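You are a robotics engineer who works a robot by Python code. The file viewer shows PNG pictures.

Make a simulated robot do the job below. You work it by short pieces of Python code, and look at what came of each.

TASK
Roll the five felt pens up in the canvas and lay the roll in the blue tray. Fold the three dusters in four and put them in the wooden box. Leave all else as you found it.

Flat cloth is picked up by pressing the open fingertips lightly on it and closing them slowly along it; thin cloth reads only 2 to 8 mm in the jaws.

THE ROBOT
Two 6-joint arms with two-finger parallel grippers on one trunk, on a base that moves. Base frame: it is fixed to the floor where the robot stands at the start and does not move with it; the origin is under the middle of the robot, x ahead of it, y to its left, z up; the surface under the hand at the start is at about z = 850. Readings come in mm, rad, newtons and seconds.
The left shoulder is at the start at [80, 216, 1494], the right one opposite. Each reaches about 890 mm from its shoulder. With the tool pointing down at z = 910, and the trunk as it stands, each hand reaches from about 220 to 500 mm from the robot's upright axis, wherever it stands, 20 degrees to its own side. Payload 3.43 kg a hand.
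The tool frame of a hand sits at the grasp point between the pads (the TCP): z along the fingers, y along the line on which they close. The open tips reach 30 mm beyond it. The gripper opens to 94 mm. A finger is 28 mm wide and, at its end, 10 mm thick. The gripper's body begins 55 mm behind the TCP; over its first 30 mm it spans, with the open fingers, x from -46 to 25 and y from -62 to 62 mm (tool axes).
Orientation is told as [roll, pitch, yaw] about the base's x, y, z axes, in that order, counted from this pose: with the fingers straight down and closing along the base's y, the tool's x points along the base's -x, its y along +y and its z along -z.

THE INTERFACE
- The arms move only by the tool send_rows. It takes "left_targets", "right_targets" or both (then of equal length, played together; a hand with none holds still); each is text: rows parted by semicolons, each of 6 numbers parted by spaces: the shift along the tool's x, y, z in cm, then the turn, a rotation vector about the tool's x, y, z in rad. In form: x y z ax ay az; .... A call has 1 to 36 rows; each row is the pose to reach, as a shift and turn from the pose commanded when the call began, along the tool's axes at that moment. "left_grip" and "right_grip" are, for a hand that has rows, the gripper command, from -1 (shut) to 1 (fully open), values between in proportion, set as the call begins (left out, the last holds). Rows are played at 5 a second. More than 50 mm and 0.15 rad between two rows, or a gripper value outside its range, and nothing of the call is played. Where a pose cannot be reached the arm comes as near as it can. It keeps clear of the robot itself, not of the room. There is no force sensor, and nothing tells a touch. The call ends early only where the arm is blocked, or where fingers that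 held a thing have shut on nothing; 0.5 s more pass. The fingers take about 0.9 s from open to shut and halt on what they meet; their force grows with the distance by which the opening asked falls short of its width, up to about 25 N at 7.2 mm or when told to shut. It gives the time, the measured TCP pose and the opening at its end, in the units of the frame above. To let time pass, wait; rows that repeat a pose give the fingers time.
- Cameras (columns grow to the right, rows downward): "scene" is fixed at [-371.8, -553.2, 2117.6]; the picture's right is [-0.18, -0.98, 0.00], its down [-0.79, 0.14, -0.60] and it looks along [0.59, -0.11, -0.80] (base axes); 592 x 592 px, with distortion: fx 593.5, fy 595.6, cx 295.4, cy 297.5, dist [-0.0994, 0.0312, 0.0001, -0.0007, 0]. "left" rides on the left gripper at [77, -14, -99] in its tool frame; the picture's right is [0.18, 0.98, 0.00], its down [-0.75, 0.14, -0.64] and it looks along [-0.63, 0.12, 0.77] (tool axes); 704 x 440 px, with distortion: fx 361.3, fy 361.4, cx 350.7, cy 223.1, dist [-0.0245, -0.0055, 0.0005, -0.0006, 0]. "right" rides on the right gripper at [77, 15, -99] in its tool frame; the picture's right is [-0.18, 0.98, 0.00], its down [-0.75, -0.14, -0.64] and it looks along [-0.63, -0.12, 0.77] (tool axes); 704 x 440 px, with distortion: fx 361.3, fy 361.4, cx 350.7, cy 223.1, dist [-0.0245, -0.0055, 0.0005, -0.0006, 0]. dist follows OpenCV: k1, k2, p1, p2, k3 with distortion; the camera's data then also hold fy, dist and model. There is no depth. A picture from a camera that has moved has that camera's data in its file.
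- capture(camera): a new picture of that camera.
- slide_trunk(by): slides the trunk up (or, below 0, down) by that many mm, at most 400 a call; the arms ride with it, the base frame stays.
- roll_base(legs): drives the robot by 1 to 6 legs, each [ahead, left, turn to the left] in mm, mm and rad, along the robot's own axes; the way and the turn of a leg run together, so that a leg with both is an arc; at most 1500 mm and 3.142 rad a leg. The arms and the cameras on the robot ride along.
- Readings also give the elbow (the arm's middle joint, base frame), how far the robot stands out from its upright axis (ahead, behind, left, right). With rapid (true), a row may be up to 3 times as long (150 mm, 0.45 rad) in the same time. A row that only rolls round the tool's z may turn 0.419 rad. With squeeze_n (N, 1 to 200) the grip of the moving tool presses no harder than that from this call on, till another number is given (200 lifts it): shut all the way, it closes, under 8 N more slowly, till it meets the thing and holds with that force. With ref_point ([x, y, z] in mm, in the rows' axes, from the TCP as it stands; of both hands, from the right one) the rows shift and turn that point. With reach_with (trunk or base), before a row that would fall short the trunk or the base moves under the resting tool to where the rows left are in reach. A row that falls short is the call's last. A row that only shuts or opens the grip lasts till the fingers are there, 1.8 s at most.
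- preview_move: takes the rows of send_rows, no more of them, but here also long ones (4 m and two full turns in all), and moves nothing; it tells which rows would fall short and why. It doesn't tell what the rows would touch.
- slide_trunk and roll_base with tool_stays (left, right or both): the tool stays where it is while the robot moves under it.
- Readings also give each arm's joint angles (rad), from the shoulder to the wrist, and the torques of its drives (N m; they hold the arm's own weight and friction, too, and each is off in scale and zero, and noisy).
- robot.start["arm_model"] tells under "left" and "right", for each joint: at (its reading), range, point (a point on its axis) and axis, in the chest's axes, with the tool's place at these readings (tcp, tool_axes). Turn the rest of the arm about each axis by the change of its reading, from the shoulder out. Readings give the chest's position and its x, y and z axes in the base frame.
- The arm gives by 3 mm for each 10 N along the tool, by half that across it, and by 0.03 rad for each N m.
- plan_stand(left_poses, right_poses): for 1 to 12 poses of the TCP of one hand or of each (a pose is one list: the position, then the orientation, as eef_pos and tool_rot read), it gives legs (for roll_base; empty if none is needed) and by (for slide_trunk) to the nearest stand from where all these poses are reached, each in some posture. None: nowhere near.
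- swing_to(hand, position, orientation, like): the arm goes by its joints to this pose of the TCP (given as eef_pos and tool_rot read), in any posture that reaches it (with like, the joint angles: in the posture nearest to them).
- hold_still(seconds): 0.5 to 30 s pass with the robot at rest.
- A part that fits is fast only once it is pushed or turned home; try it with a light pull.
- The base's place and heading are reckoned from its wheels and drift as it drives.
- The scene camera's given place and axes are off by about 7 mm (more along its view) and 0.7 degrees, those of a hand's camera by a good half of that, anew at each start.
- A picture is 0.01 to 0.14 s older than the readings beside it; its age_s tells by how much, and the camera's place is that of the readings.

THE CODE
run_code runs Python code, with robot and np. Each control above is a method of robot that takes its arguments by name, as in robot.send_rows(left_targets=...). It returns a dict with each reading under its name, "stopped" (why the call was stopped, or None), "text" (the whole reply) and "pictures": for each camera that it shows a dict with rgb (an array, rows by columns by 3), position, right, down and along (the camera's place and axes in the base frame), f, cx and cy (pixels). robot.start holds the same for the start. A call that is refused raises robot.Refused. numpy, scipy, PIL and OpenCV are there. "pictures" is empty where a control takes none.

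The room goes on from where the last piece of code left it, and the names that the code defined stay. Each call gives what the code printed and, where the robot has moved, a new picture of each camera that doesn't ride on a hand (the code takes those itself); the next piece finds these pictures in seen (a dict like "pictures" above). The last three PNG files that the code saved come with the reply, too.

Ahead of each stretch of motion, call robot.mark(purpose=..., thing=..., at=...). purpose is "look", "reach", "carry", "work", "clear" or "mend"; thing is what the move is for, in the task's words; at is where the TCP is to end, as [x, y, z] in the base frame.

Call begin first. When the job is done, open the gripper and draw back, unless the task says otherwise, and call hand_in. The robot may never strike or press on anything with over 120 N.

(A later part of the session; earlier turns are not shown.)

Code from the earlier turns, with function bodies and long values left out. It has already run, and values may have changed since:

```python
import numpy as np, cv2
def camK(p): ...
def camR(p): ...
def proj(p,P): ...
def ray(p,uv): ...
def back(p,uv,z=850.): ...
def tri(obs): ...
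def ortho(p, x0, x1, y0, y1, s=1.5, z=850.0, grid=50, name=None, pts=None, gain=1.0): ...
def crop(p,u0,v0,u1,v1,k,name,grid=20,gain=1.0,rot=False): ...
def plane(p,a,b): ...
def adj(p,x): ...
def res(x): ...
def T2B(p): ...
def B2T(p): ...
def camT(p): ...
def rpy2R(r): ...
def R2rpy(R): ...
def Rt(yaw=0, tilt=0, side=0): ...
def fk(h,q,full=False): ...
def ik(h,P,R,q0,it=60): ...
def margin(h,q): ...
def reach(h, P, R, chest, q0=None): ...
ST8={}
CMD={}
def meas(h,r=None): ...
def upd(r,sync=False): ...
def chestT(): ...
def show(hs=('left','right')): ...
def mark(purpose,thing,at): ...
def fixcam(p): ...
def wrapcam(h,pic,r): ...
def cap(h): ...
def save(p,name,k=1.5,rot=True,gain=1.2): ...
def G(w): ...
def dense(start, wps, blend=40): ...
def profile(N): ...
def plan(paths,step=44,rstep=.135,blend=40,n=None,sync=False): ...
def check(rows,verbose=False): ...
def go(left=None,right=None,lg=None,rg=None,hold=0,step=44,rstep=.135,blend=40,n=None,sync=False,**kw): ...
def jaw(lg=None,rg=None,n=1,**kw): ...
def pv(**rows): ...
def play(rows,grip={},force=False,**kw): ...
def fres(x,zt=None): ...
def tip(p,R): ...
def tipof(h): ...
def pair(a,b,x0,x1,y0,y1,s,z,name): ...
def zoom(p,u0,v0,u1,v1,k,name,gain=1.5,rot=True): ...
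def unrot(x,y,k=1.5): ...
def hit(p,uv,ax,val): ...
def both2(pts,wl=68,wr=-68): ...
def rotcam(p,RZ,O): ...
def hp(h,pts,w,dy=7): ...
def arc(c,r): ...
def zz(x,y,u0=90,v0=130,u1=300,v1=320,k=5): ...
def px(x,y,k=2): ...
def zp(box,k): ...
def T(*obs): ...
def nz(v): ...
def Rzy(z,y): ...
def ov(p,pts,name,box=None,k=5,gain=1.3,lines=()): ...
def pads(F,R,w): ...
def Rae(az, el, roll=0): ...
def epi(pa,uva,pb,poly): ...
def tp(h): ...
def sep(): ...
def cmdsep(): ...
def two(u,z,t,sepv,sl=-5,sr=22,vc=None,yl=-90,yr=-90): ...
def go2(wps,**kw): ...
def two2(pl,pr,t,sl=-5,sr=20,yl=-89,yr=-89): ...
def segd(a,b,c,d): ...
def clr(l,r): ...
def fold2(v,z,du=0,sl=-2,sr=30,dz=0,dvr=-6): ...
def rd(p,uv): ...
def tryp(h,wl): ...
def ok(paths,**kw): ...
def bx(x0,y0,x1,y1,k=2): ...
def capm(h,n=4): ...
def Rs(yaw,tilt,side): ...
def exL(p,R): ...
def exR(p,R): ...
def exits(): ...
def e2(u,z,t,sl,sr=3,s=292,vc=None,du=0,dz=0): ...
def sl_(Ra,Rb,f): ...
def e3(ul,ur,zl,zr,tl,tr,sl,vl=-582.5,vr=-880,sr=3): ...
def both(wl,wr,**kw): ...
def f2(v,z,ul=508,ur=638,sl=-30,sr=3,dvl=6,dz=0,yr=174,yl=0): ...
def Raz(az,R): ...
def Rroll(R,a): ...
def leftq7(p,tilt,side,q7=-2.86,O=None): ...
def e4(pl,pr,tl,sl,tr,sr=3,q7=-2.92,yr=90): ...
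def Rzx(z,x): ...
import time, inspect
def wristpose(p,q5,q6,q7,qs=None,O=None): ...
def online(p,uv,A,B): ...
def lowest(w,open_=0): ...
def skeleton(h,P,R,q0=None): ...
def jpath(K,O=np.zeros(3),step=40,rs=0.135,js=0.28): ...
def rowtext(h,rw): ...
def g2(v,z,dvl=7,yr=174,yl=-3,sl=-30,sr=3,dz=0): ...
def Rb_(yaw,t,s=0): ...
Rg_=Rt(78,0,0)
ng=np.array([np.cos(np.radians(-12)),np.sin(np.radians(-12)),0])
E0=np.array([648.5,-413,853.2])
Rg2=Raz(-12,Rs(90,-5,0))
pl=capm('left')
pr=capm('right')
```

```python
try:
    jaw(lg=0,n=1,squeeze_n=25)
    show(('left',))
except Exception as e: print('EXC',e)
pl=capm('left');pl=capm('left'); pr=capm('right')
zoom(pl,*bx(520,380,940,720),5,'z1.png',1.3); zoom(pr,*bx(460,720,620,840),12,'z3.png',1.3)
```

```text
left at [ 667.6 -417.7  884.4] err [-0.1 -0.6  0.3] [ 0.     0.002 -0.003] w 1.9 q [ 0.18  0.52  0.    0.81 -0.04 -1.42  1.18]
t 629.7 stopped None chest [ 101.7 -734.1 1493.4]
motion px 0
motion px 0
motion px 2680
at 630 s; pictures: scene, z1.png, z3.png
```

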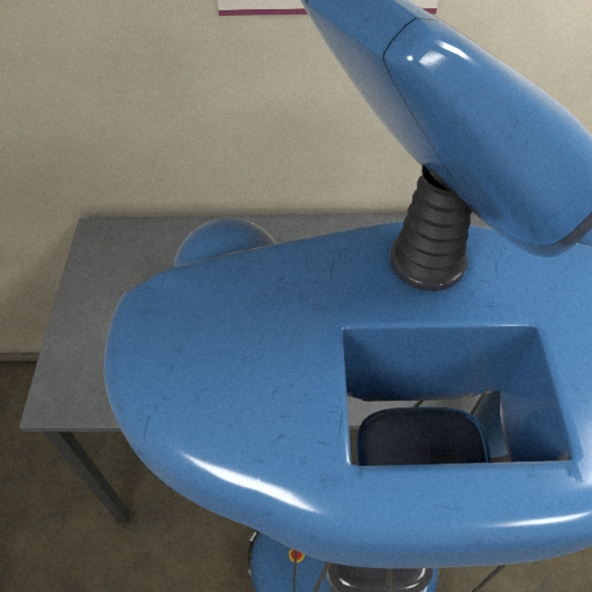

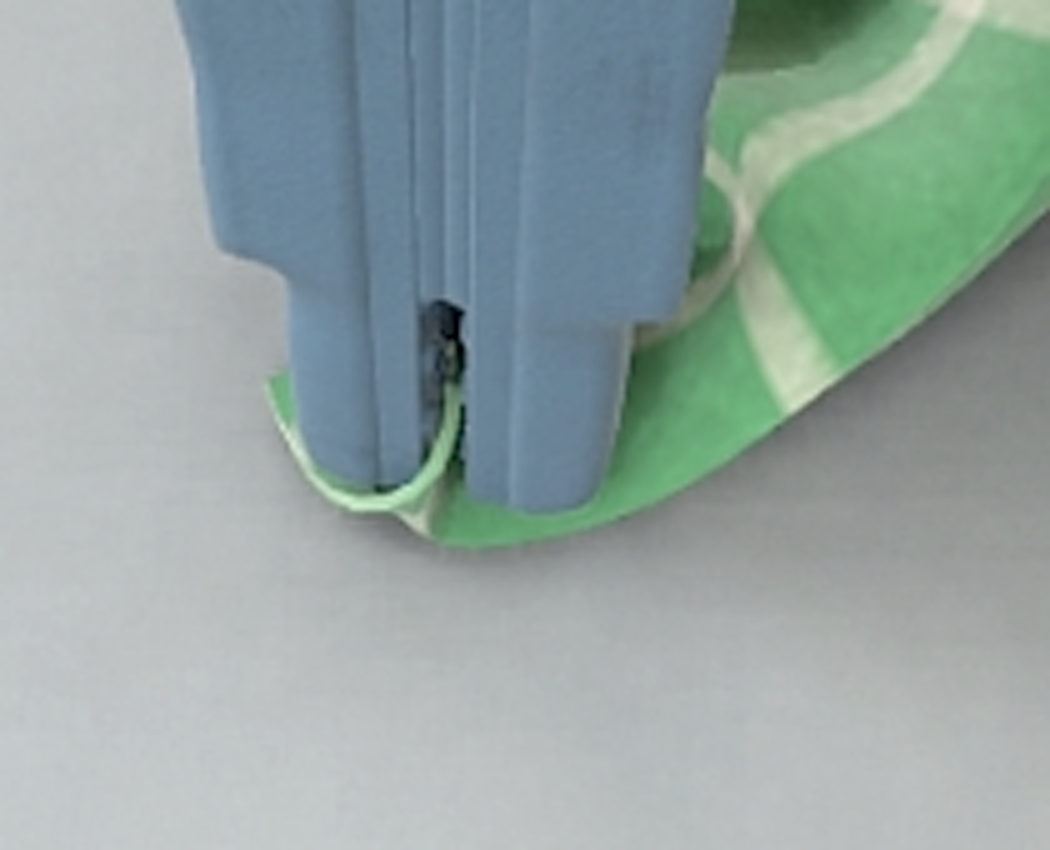

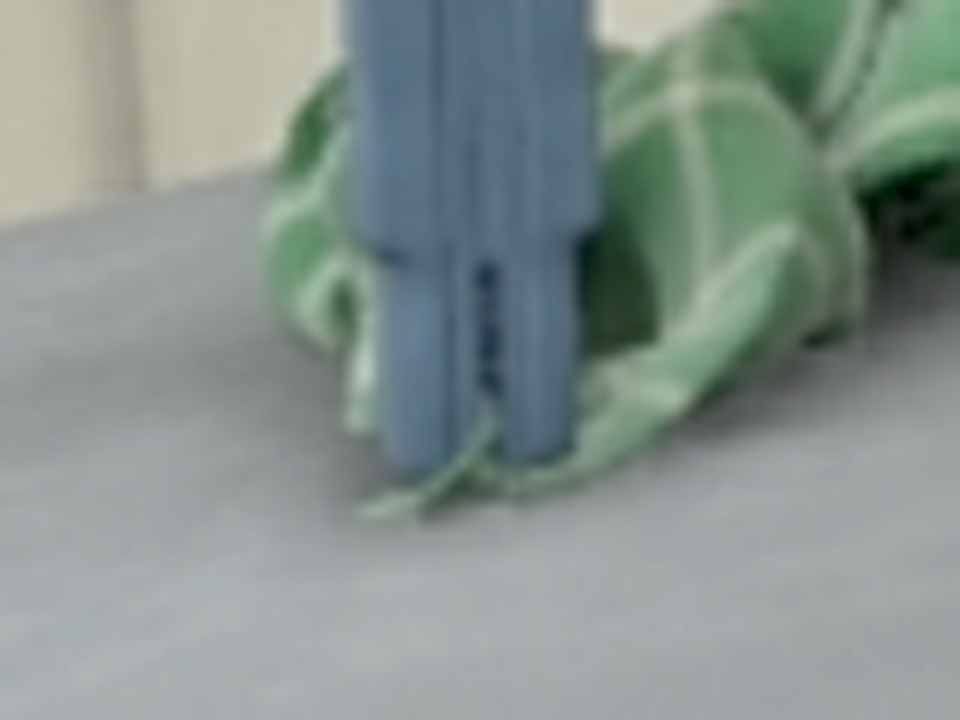

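```python
w=[tip([665,-412,965],Rs(62,4,0)),tip([657,-425,1120],Rs(8,28,0)),tip([642,-490,1270],Rs(-50,50,0)),tip([625,-700,1312],Rs(-90,57,0))]
rows=plan({'left':w},step=36,blend=50); t=pv(**rows); print(t)
if check(rows,True) and 'every row' in t:
    mark('carry','green duster: lift it to hang',w[-1][0])
    try: play(rows)
    except Exception as e: print('EXC',e)
    show()
    time.sleep(1.5)
    pr=capm('right');pr=capm('right');pl=capm('left')
    save(pl,'l.png',2);save(pr,'r.png',2)
```

```text
every row is in reach
left 26 rows; margin 0.05 jump 0.21 end [-0.64  0.32  0.    2.42 -0.54 -1.81 -1.33]
left at [ 599.7 -700.9 1328.7] err [-0.2 -0.9  0.4] [-0.003  0.004 -0.002] w 1.9 q [-0.64  0.32  0.    2.42 -0.53 -1.82 -1.33]
right at [ 522.2 -954.3  994.8] err [ 0.1 -0.1  0.6] [-0.003  0.008  0.001] w 20.1 q [ 0.6  -0.13  0.    1.66  1.14 -1.65 -1.65]
t 635.3 stopped None chest [ 101.7 -734.5 1493.5]
motion px 9171
motion px 4132
motion px 146659
at 641 s; pictures: scene, l.png, r.png
```

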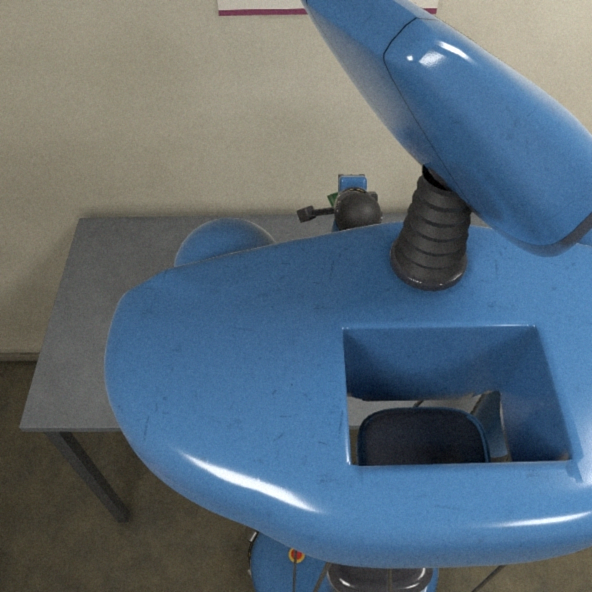

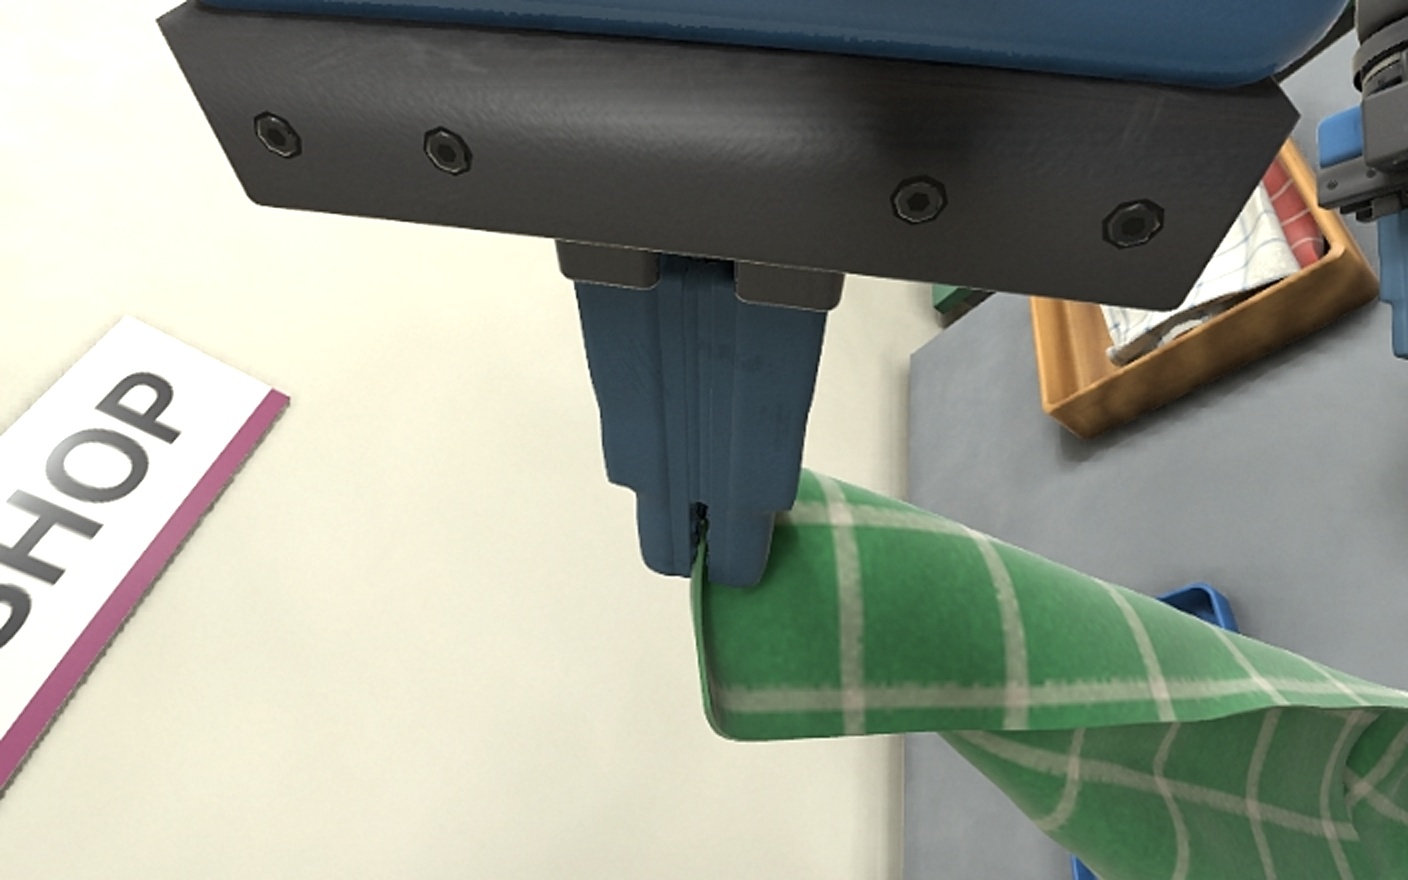

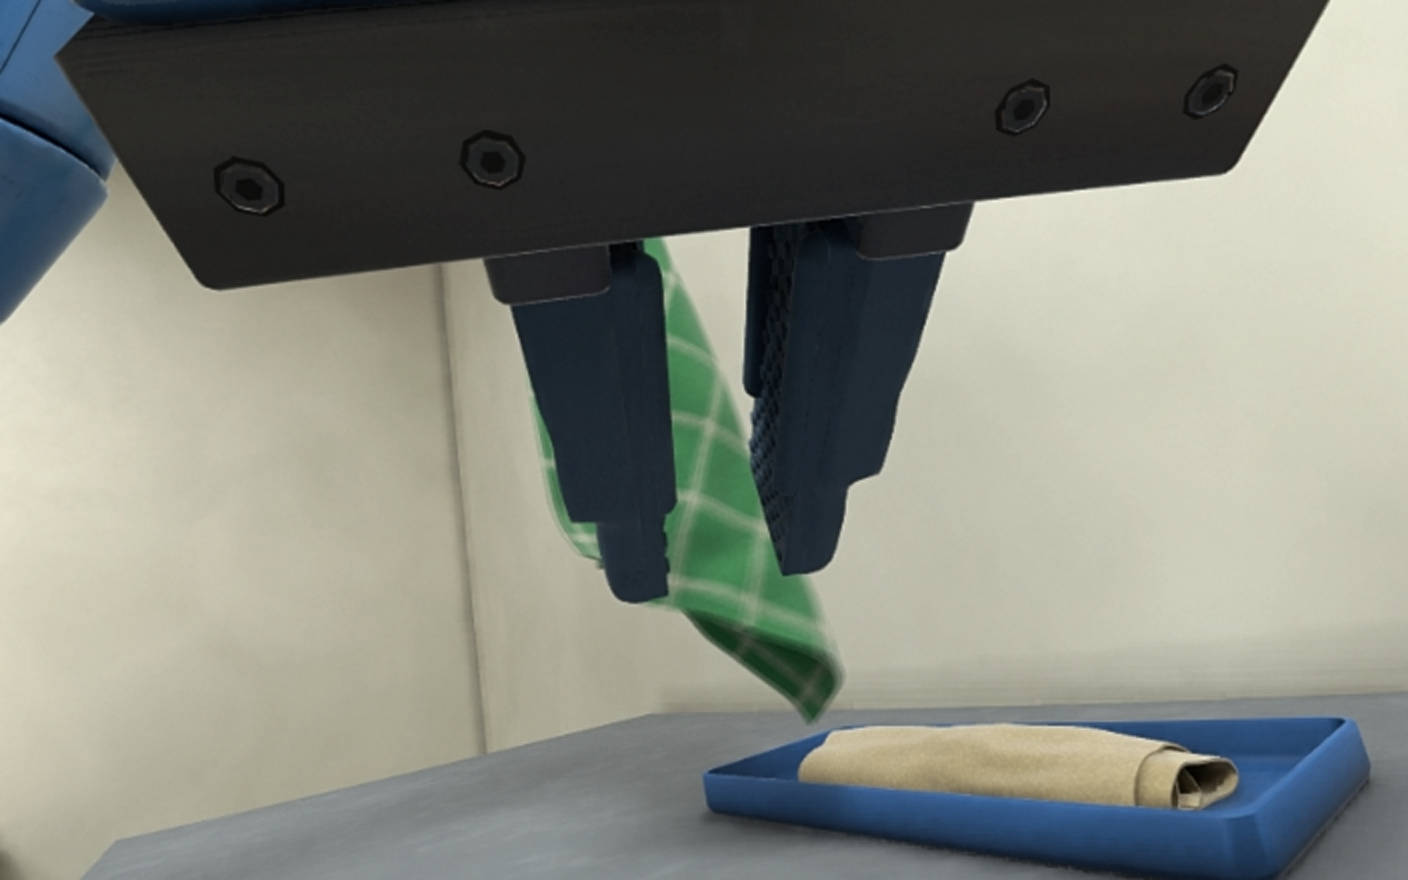

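```python
mark('look','green duster: its hanging corner',CMD['right'][0])
jaw(rg=80,n=1)
upd(robot.hold_still(seconds=2.0))
pr=capm('right');pl=capm('left')
save(pr,'r.png',2); zoom(pr,*bx(460,220,900,760),4,'z1.png',1.5)
```

```text
motion px 0
motion px 0
at 644 s; pictures: scene, r.png, z1.png
```

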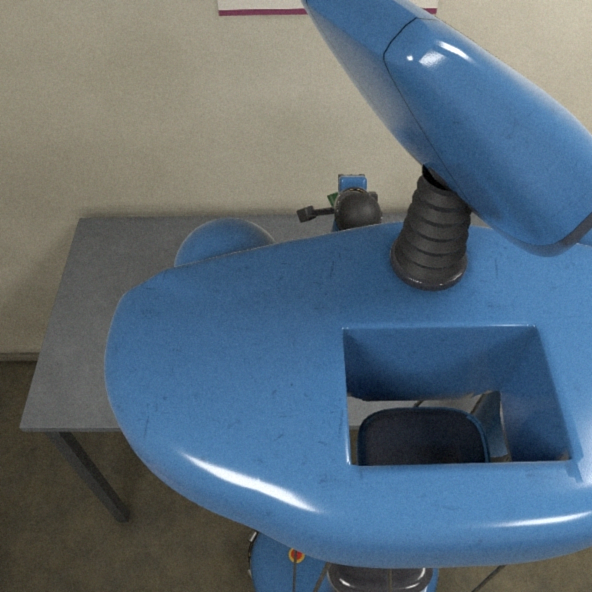

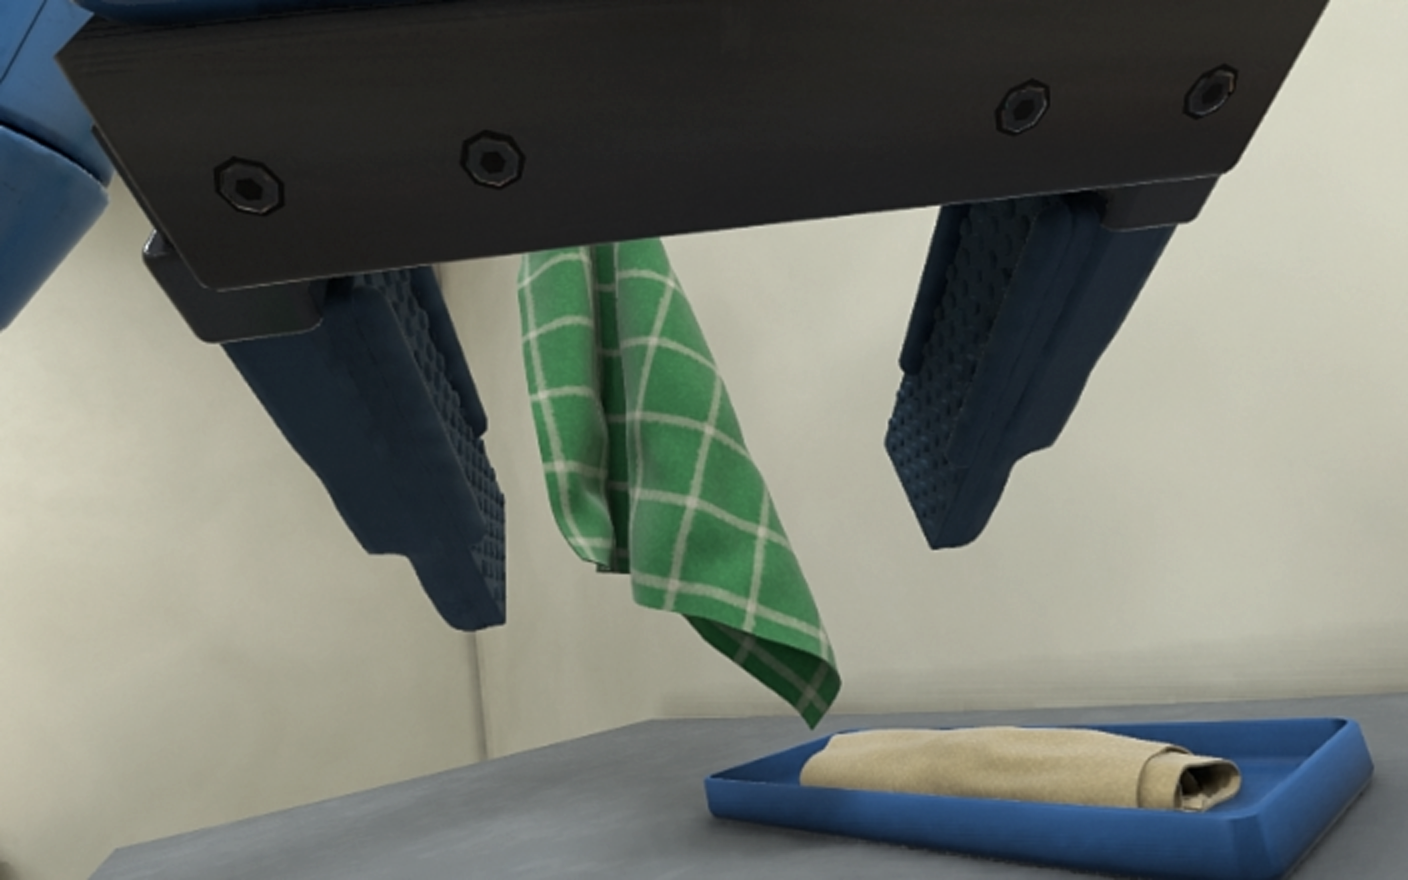

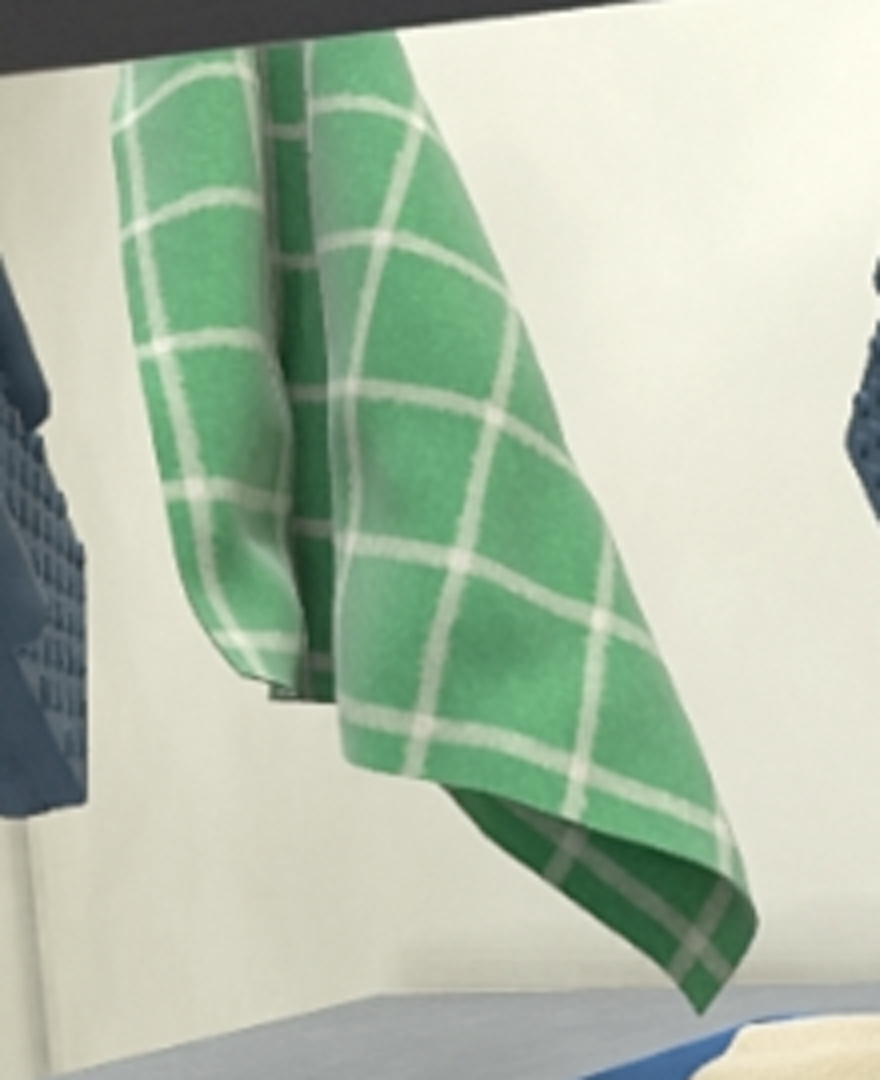

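```python
pr=capm('right',8); V1=pr
zoom(pr,*bx(520,460,680,620),12,'z1.png',1.7); save(pl,'l.png',2)
uv=px(582,560); o=pr['position']; d=rd(pr,uv); print(o.round(),d.round(3))
for t in (250,300,350,400): print(t,(o+t*d).round(), np.linalg.norm(o+t*d-tp('left')).round())
```

```text
motion px 0
[  453. -1051.   962.] [0.402 0.908 0.12 ]
250 [ 553. -824.  992.] 351.0
300 [ 573. -778.  998.] 328.0
350 [ 593. -733. 1004.] 312.0
400 [ 613. -688. 1010.] 303.0
at 644 s; pictures: z1.png, l.png
```

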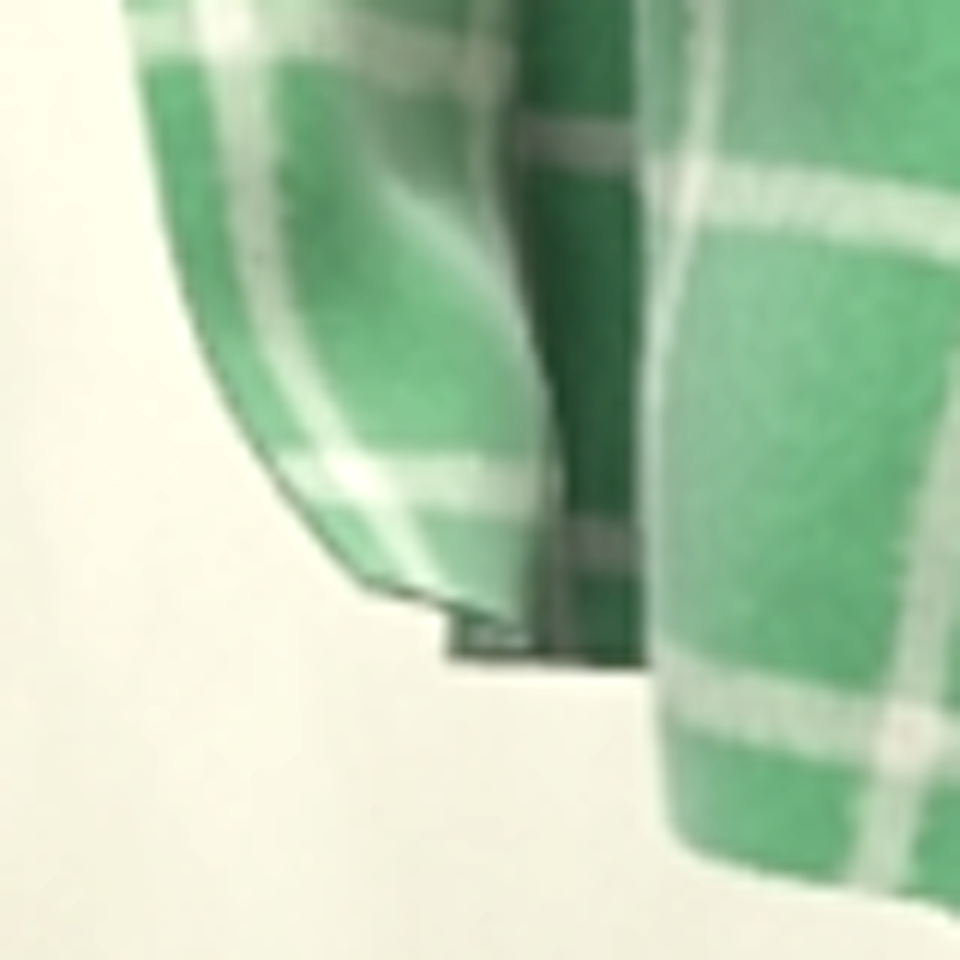

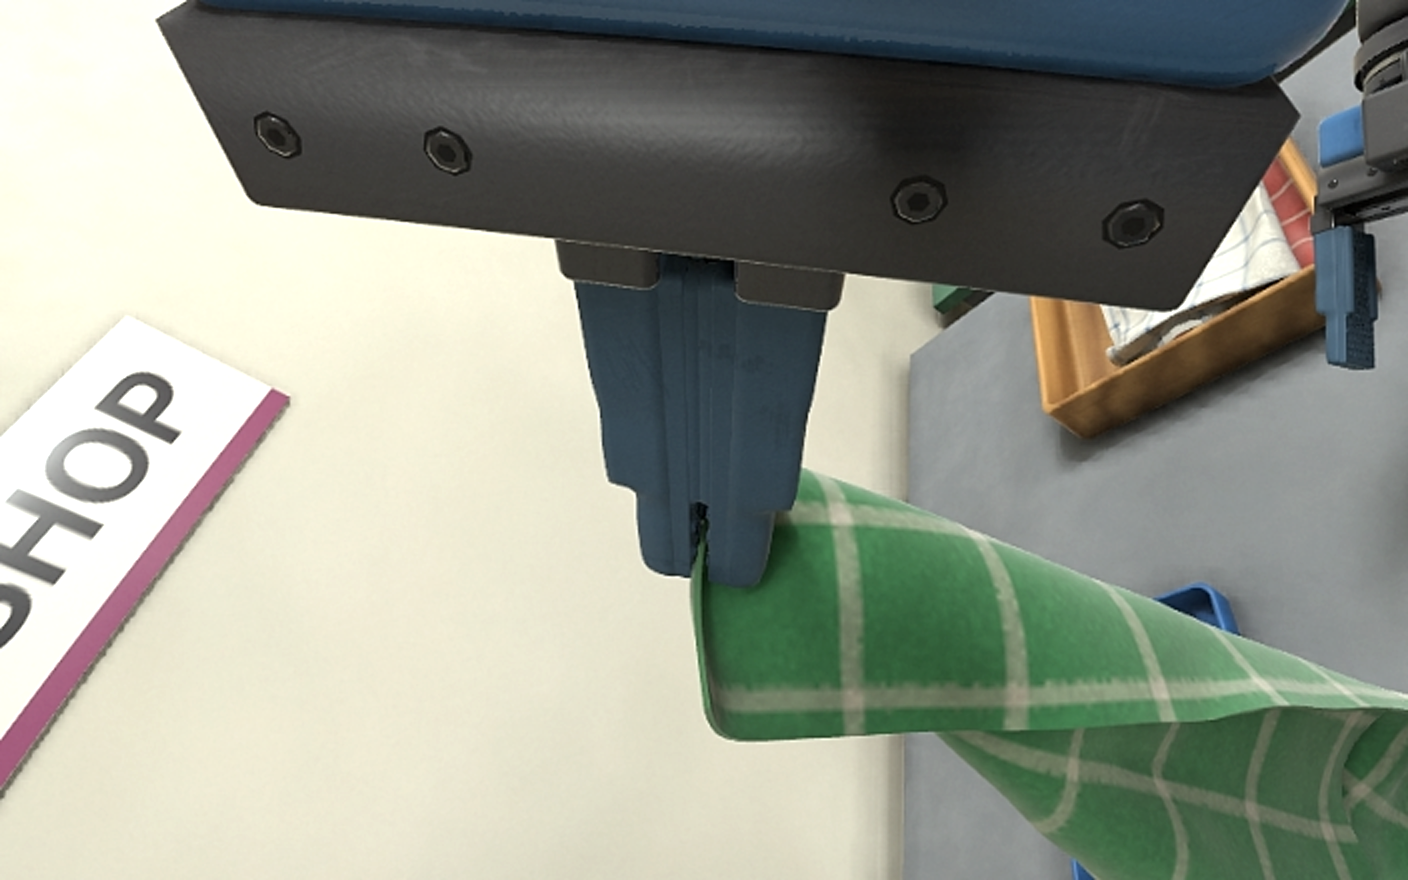

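```python
pl=capm('left',8); zoom(pl,*bx(900,600,1408,880),5,'z1.png',1.6)
for q in [(1355,835),(1345,760),(1375,712),(1050,830),(1100,878),(1270,707),(1408,708),(1200,720),(1015,732),(850,738),(720,738)]:
    print(q,[back(pl,px(*q),z).round() for z in (1250,1150,1070,1000,900)])
print(back(pr,px(815,728),890), pl['position'])
```

```text
motion px 163933
(1355, 835) [array([ 550., -650., 1250.]), array([ 584., -678., 1150.]), array([ 612., -700., 1070.]), array([ 636., -720., 1000.]), array([ 671., -748.,  900.])]
(1345, 760) [array([ 548., -660., 1250.]), array([ 582., -695., 1150.]), array([ 608., -723., 1070.]), array([ 632., -748., 1000.]), array([ 665., -783.,  900.])]
(1375, 712) [array([ 543., -665., 1250.]), array([ 572., -705., 1150.]), array([ 595., -737., 1070.]), array([ 616., -765., 1000.]), array([ 645., -805.,  900.])]
(1050, 830) [array([ 594., -655., 1250.]), array([ 666., -686., 1150.]), array([ 723., -711., 1070.]), array([ 774., -733., 1000.]), array([ 845., -764.,  900.])]
(1100, 878) [array([ 586., -647., 1250.]), array([ 651., -672., 1150.]), array([ 703., -692., 1070.]), array([ 748., -709., 1000.]), array([ 813., -734.,  900.])]
(1270, 707) [array([ 555., -668., 1250.]), array([ 595., -711., 1150.]), array([ 626., -745., 1070.]), array([ 654., -775., 1000.]), array([ 693., -818.,  900.])]
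(1408, 708) [array([ 539., -665., 1250.]), array([ 565., -704., 1150.]), array([ 586., -736., 1070.]), array([ 604., -764., 1000.]), array([ 630., -804.,  900.])]
(1200, 720) [array([ 566., -668., 1250.]), array([ 614., -711., 1150.]), array([ 652., -745., 1070.]), array([ 685., -775., 1000.]), array([ 733., -818.,  900.])]
(1015, 732) [array([ 600., -672., 1250.]), array([ 677., -719., 1150.]), array([ 738., -755., 1070.]), array([ 791., -788., 1000.]), array([ 868., -834.,  900.])]
(850, 738) [array([ 648., -679., 1250.]), array([ 764., -730., 1150.]), array([ 856., -771., 1070.]), array([ 938., -807., 1000.]), array([1054., -859.,  900.])]
(720, 738) [array([ 708., -688., 1250.]), array([ 874., -748., 1150.]), array([1008., -795., 1070.]), array([1124., -836., 1000.]), array([1290., -896.,  900.])]
[ 768.11943907 -663.66725016  890.        ] [ 508.01894861 -617.08798834 1370.29353853]
at 644 s; pictures: z1.png
```

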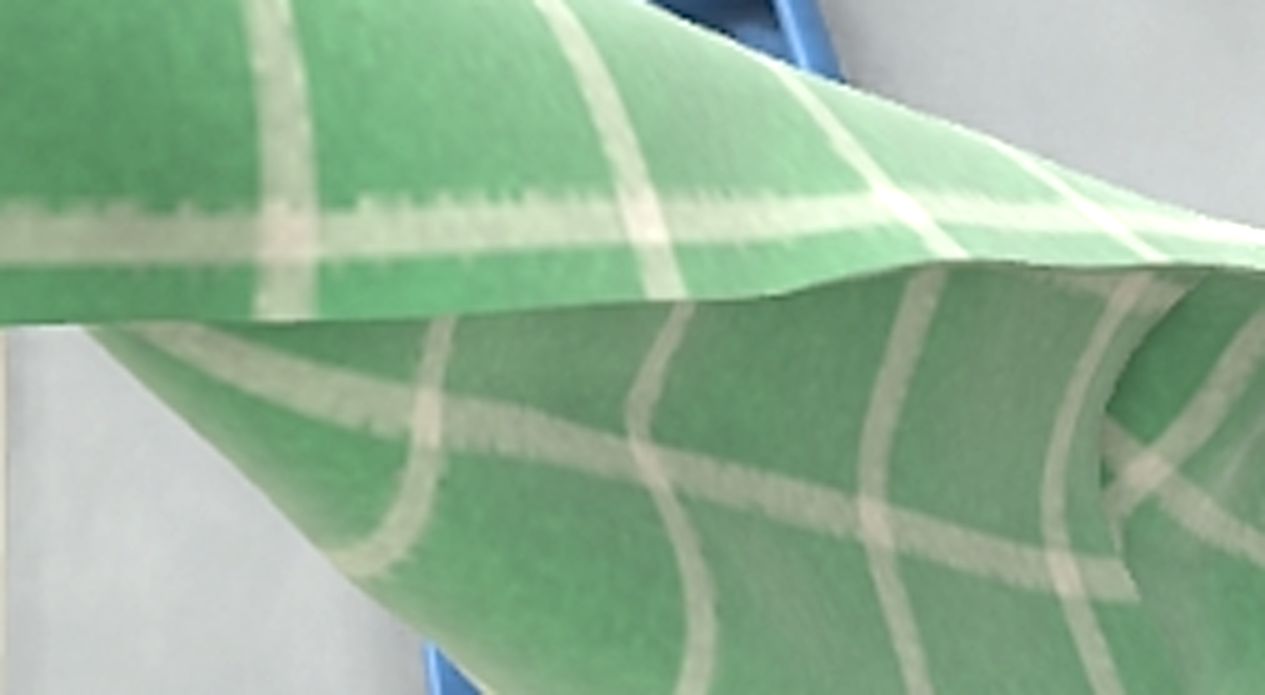

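```python
Rh=Rroll(CMD['left'][1],86)
w=[tip([632,-715,1312],Rh)]
rows=plan({'left':w},step=36,rstep=0.14); t=pv(**rows); print(t, Rh.round(2))
if check(rows,True) and 'every row' in t:
    mark('carry','green duster: let it hang open',w[-1][0])
    try: play(rows)
    except Exception as e: print('EXC',e)
    upd(robot.hold_still(seconds=1.5)); show()
    pr=capm('right');pr=capm('right');pl=capm('left')
    save(pl,'l.png',2);zoom(pr,*bx(400,220,950,800),4,'z1.png',1.5)
```

```text
every row is in reach [[ 0.54  0.04  0.84]
 [ 0.07 -1.   -0.  ]
 [ 0.84  0.06 -0.54]]
left 12 rows; margin 0.15 jump 0.14 end [-0.66  0.35  0.    2.37 -0.56 -1.8  -2.81]
left at [ 606.8 -715.4 1328.5] err [ 0.  -0.4  0.2] [-0.003  0.001  0.005] w 1.9 q [-0.66  0.35  0.    2.37 -0.56 -1.8  -2.81]
right at [ 522.1 -954.2  994.7] err [-0.  -0.   0.5] [ 0.005  0.008 -0.   ] w 80.2 q [ 0.6  -0.13  0.    1.66  1.15 -1.65 -1.65]
t 648.6 stopped None chest [ 101.7 -734.1 1493.5]
motion px 110045
motion px 2
motion px 0
at 651 s; pictures: scene, l.png, z1.png
```

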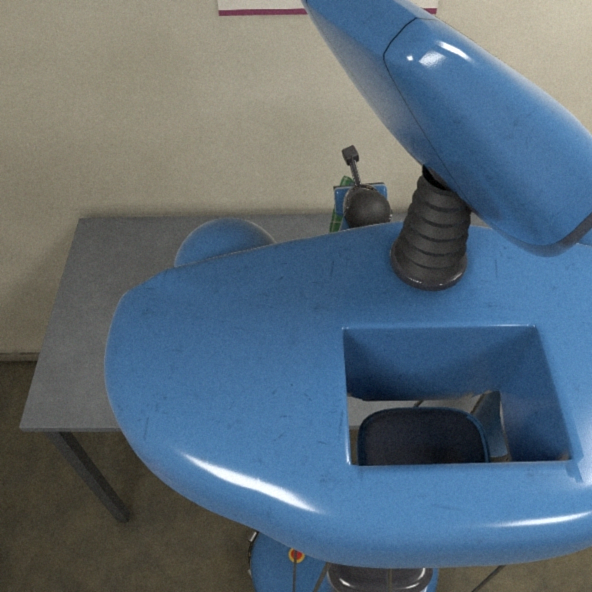

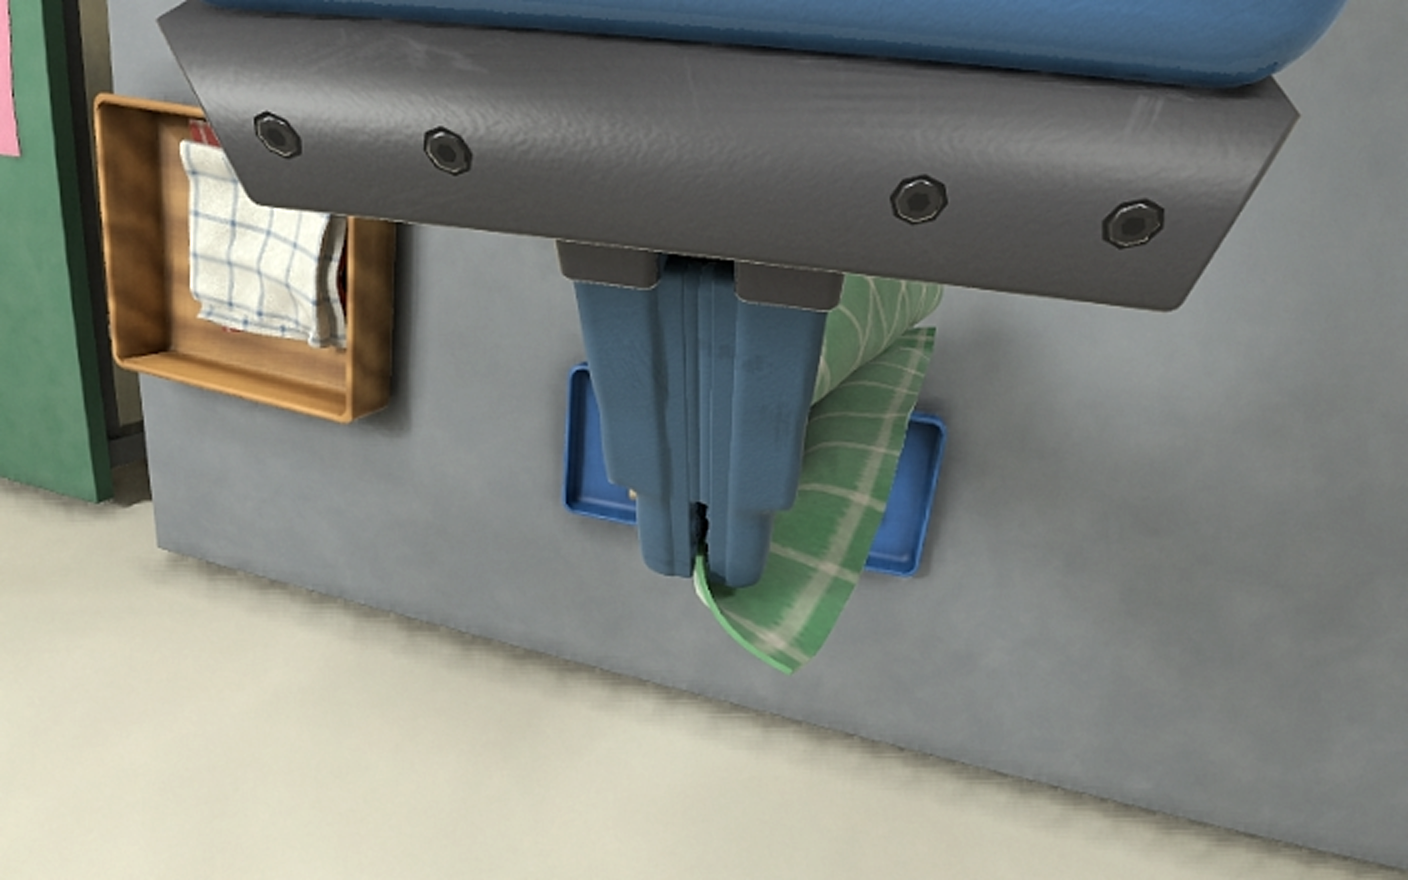

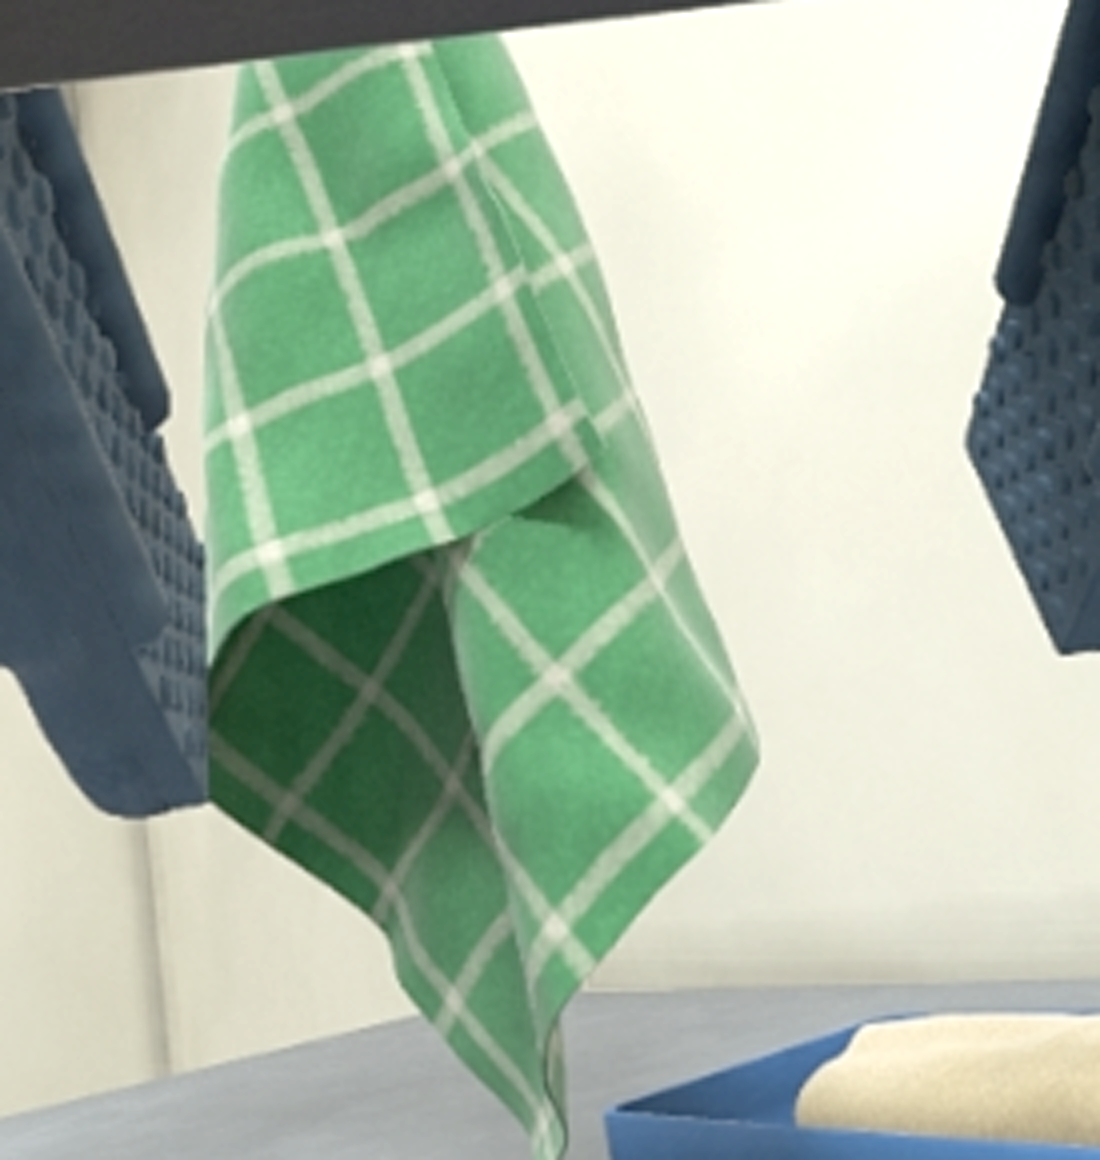

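```python
zz_=zp(bx(400,220,950,800),4); V2=pr
o=pr['position']; 
from scipy.optimize import least_squares
def fitgrid(p,uvs,mat,t0=370):
    D=np.array([rd(p,uv) for uv in uvs]); mat=np.array(mat,float)
    def f(t):
        X=p['position']+D*t[:,None]; r=[]
        for i in range(len(t)):
            for j in range(i):
                dm=np.linalg.norm(mat[i]-mat[j])
                if dm<58: r.append(np.linalg.norm(X[i]-X[j])-dm)
        return np.array(r)
    out=[]
    for s in (-1,1):
        t=t0+s*0.3*mat[:,0]
        so=least_squares(f,t); out.append(((p['position']+D*so.x[:,None]).round(),round(float(np.abs(so.fun).max()),1)))
    return out
uvs=[zz_(*q) for q in [(607,447),(567,428),(428,500),(510,285),(378,365),(458,163),(335,237)]]
for X,e in fitgrid(pr,uvs,[(0,0),(10,10),(49.5,10),(10,49.5),(49.5,49.5),(10,89),(49.5,89)]): print(X.tolist(),e)
cp,cR=chestT()
for az in (-20,-35,-50,-65):
    for p_ in ([640,-700,1312],[660,-740,1312]):
        for yaw in (-176,-160,-145,-130):
            w=tip(p_,Raz(az,Rs(yaw,57,0)))
            q,e,m,_=reach('left',*w,cp,np.array(ST8['left_joint angles']))
            if e<1 and m>0.02: print(az,p_,yaw,q,m); break
for az in (90,100,110,120):
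    w=tip([650,-780,1065],Rae(az,22)); print(az,reach('right',*w,cp,np.array(ST8['right_joint angles'])))
```

```text
[[667.0, -744.0, 1056.0], [655.0, -746.0, 1061.0], [620.0, -729.0, 1047.0], [637.0, -758.0, 1095.0], [603.0, -747.0, 1077.0], [615.0, -780.0, 1116.0], [583.0, -775.0, 1097.0]] 3.0
[[637.0, -788.0, 1043.0], [635.0, -776.0, 1051.0], [612.0, -745.0, 1043.0], [630.0, -770.0, 1090.0], [607.0, -737.0, 1080.0], [627.0, -760.0, 1128.0], [604.0, -729.0, 1119.0]] 1.1
-20 [640, -700, 1312] -160 [-0.4   0.3   0.    2.46 -0.04 -1.77 -2.77] 0.11
-20 [660, -740, 1312] -160 [-0.48  0.36  0.    2.34 -0.11 -1.71 -2.73] 0.22
-35 [640, -700, 1312] -160 [-0.23  0.32  0.    2.43  0.33 -1.78 -2.94] 0.06
-35 [660, -740, 1312] -160 [-0.33  0.37  0.    2.33  0.24 -1.72 -2.91] 0.09
-50 [640, -700, 1312] -145 [-0.09  0.37  0.    2.33  0.65 -1.81 -2.85] 0.16
-50 [660, -740, 1312] -145 [-0.2   0.41  0.    2.25  0.56 -1.75 -2.83] 0.17
-65 [640, -700, 1312] -130 [-0.01  0.44  0.    2.19  0.92 -1.87 -2.75] 0.13
-65 [660, -740, 1312] -130 [-0.11  0.48  0.    2.11  0.83 -1.81 -2.75] 0.2
90 (array([ 0.1 ,  0.33,  0.  ,  1.33,  1.19, -1.7 , -1.53]), 0.0, 0.31, array([ 332., -965., 1162.]))
100 (array([ 0.09,  0.45,  0.  ,  1.15,  1.18, -1.82, -1.65]), 0.0, 0.18, array([ 371., -966., 1183.]))
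110 (array([ 0.06,  0.58,  0.  ,  0.92,  1.13, -1.92, -1.8 ]), 0.0, 0.08, array([ 411., -964., 1211.]))
120 (array([ 0.03,  0.75,  0.  ,  0.61,  1.04, -1.98, -2.  ]), 0.0, 0.02, array([ 456., -959., 1254.]))
at 651 s; pictures: none, as the robot has not moved
```

```python
wl=[tip([640,-700,1312],Raz(-35,Rs(-161,57,0)))]
wr=[tip([590,-925,1040],Rae(82,23)),tip([645,-900,1105],Rae(100,22))]
rows=plan({'left':wl,'right':wr},step=30,rstep=0.1); t=pv(**rows); print(t,[clr(a,b)['ff'] for a,b in zip(rows['left'],rows['right'])])
if check(rows,True) and 'every row' in t:
    mark('reach','green duster: hanging corner',wr[-1][0])
    try: play(rows,{'right':20})
    except Exception as e: print('EXC',e)
    upd(robot.hold_still(seconds=1.5)); show()
    pr=capm('right');pr=capm('right');pl=capm('left')
    save(pl,'l.png',2);save(pr,'r.png',2)
```

```text
right hand would fall short: row 7, 8 (row 7: joint 5 at its end (1 is at the shoulder); short by 20.0 mm and 0.07 rad; no clear posture reaches the last pose from here; it does with the base 0.0 mm ahead and -100.0 to the left; it does with the tool turned by [0.0, -0.105, -0.244] rad about the base axes; with reach_with the robot looks for a place from which the rows are in reach) [365, 381, 397, 413, 428, 441, 451, 455]
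left 8 rows; margin 0.04 jump 0.13 end [-0.23  0.32  0.    2.43  0.33 -1.77 -2.96]
UNREACHABLE right 6 [ 642. -931. 1108.] [ 0.34  0.46  0.    1.23  1.2  -2.01 -1.64] 12.4
right 8 rows; margin 0.0 jump 0.1 end [ 0.34  0.46  0.    1.23  1.2  -2.01 -1.64]
at 651 s; pictures: scene
```

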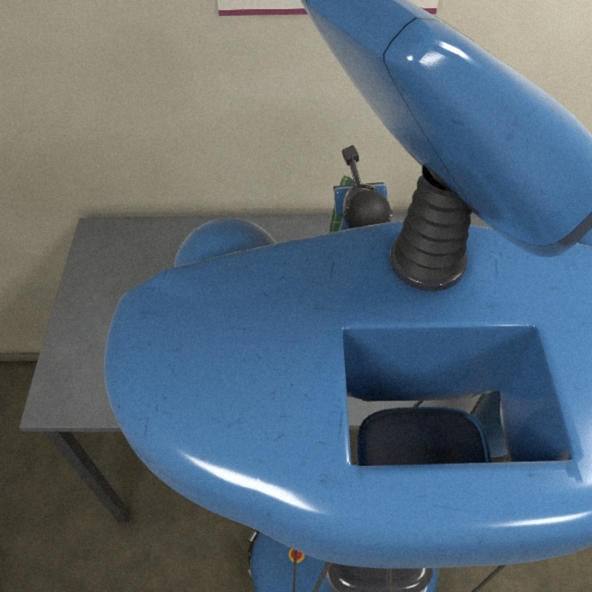

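```python
wl=[tip([645,-645,1312],Raz(-35,Rs(-158,57,0)))]
wr=[tip([585,-890,1040],Rae(80,23)),tip([636,-835,1098],Rae(96,22))]
rows=plan({'left':wl,'right':wr},step=30,rstep=0.1); t=pv(**rows); print(t,[clr(a,b)['ff'] for a,b in zip(rows['left'],rows['right'])])
if check(rows,True) and 'every row' in t:
    mark('reach','green duster: hanging corner',wr[-1][0])
    try: play(rows,{'right':20})
    except Exception as e: print('EXC',e)
    upd(robot.hold_still(seconds=1.5)); show()
    pr=capm('right');pr=capm('right');pl=capm('left')
    save(pl,'l.png',2);save(pr,'r.png',2)
```

```text
every row is in reach [366, 384, 401, 417, 432, 445, 455, 460]
left 8 rows; margin 0.03 jump 0.16 end [-0.05  0.32  0.    2.43  0.48 -1.8  -2.97]
right 8 rows; margin 0.08 jump 0.08 end [ 0.22  0.38  0.    1.36  1.22 -1.92 -1.53]
left at [ 624.5 -630.3 1328.7] err [0.1 0.3 0.4] [ 0.004 -0.004 -0.   ] w 1.9 q [-0.05  0.32  0.    2.44  0.48 -1.81 -2.97]
right at [ 639.4 -862.1 1109.7] err [0.5 0.6 0.5] [-0.     0.005 -0.003] w 19.6 q [ 0.22  0.38  0.    1.36  1.22 -1.92 -1.52]
t 654.6 stopped None chest [ 101.9 -734.1 1493.5]
motion px 154419
motion px 505
motion px 0
at 656 s; pictures: scene, l.png, r.png
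```

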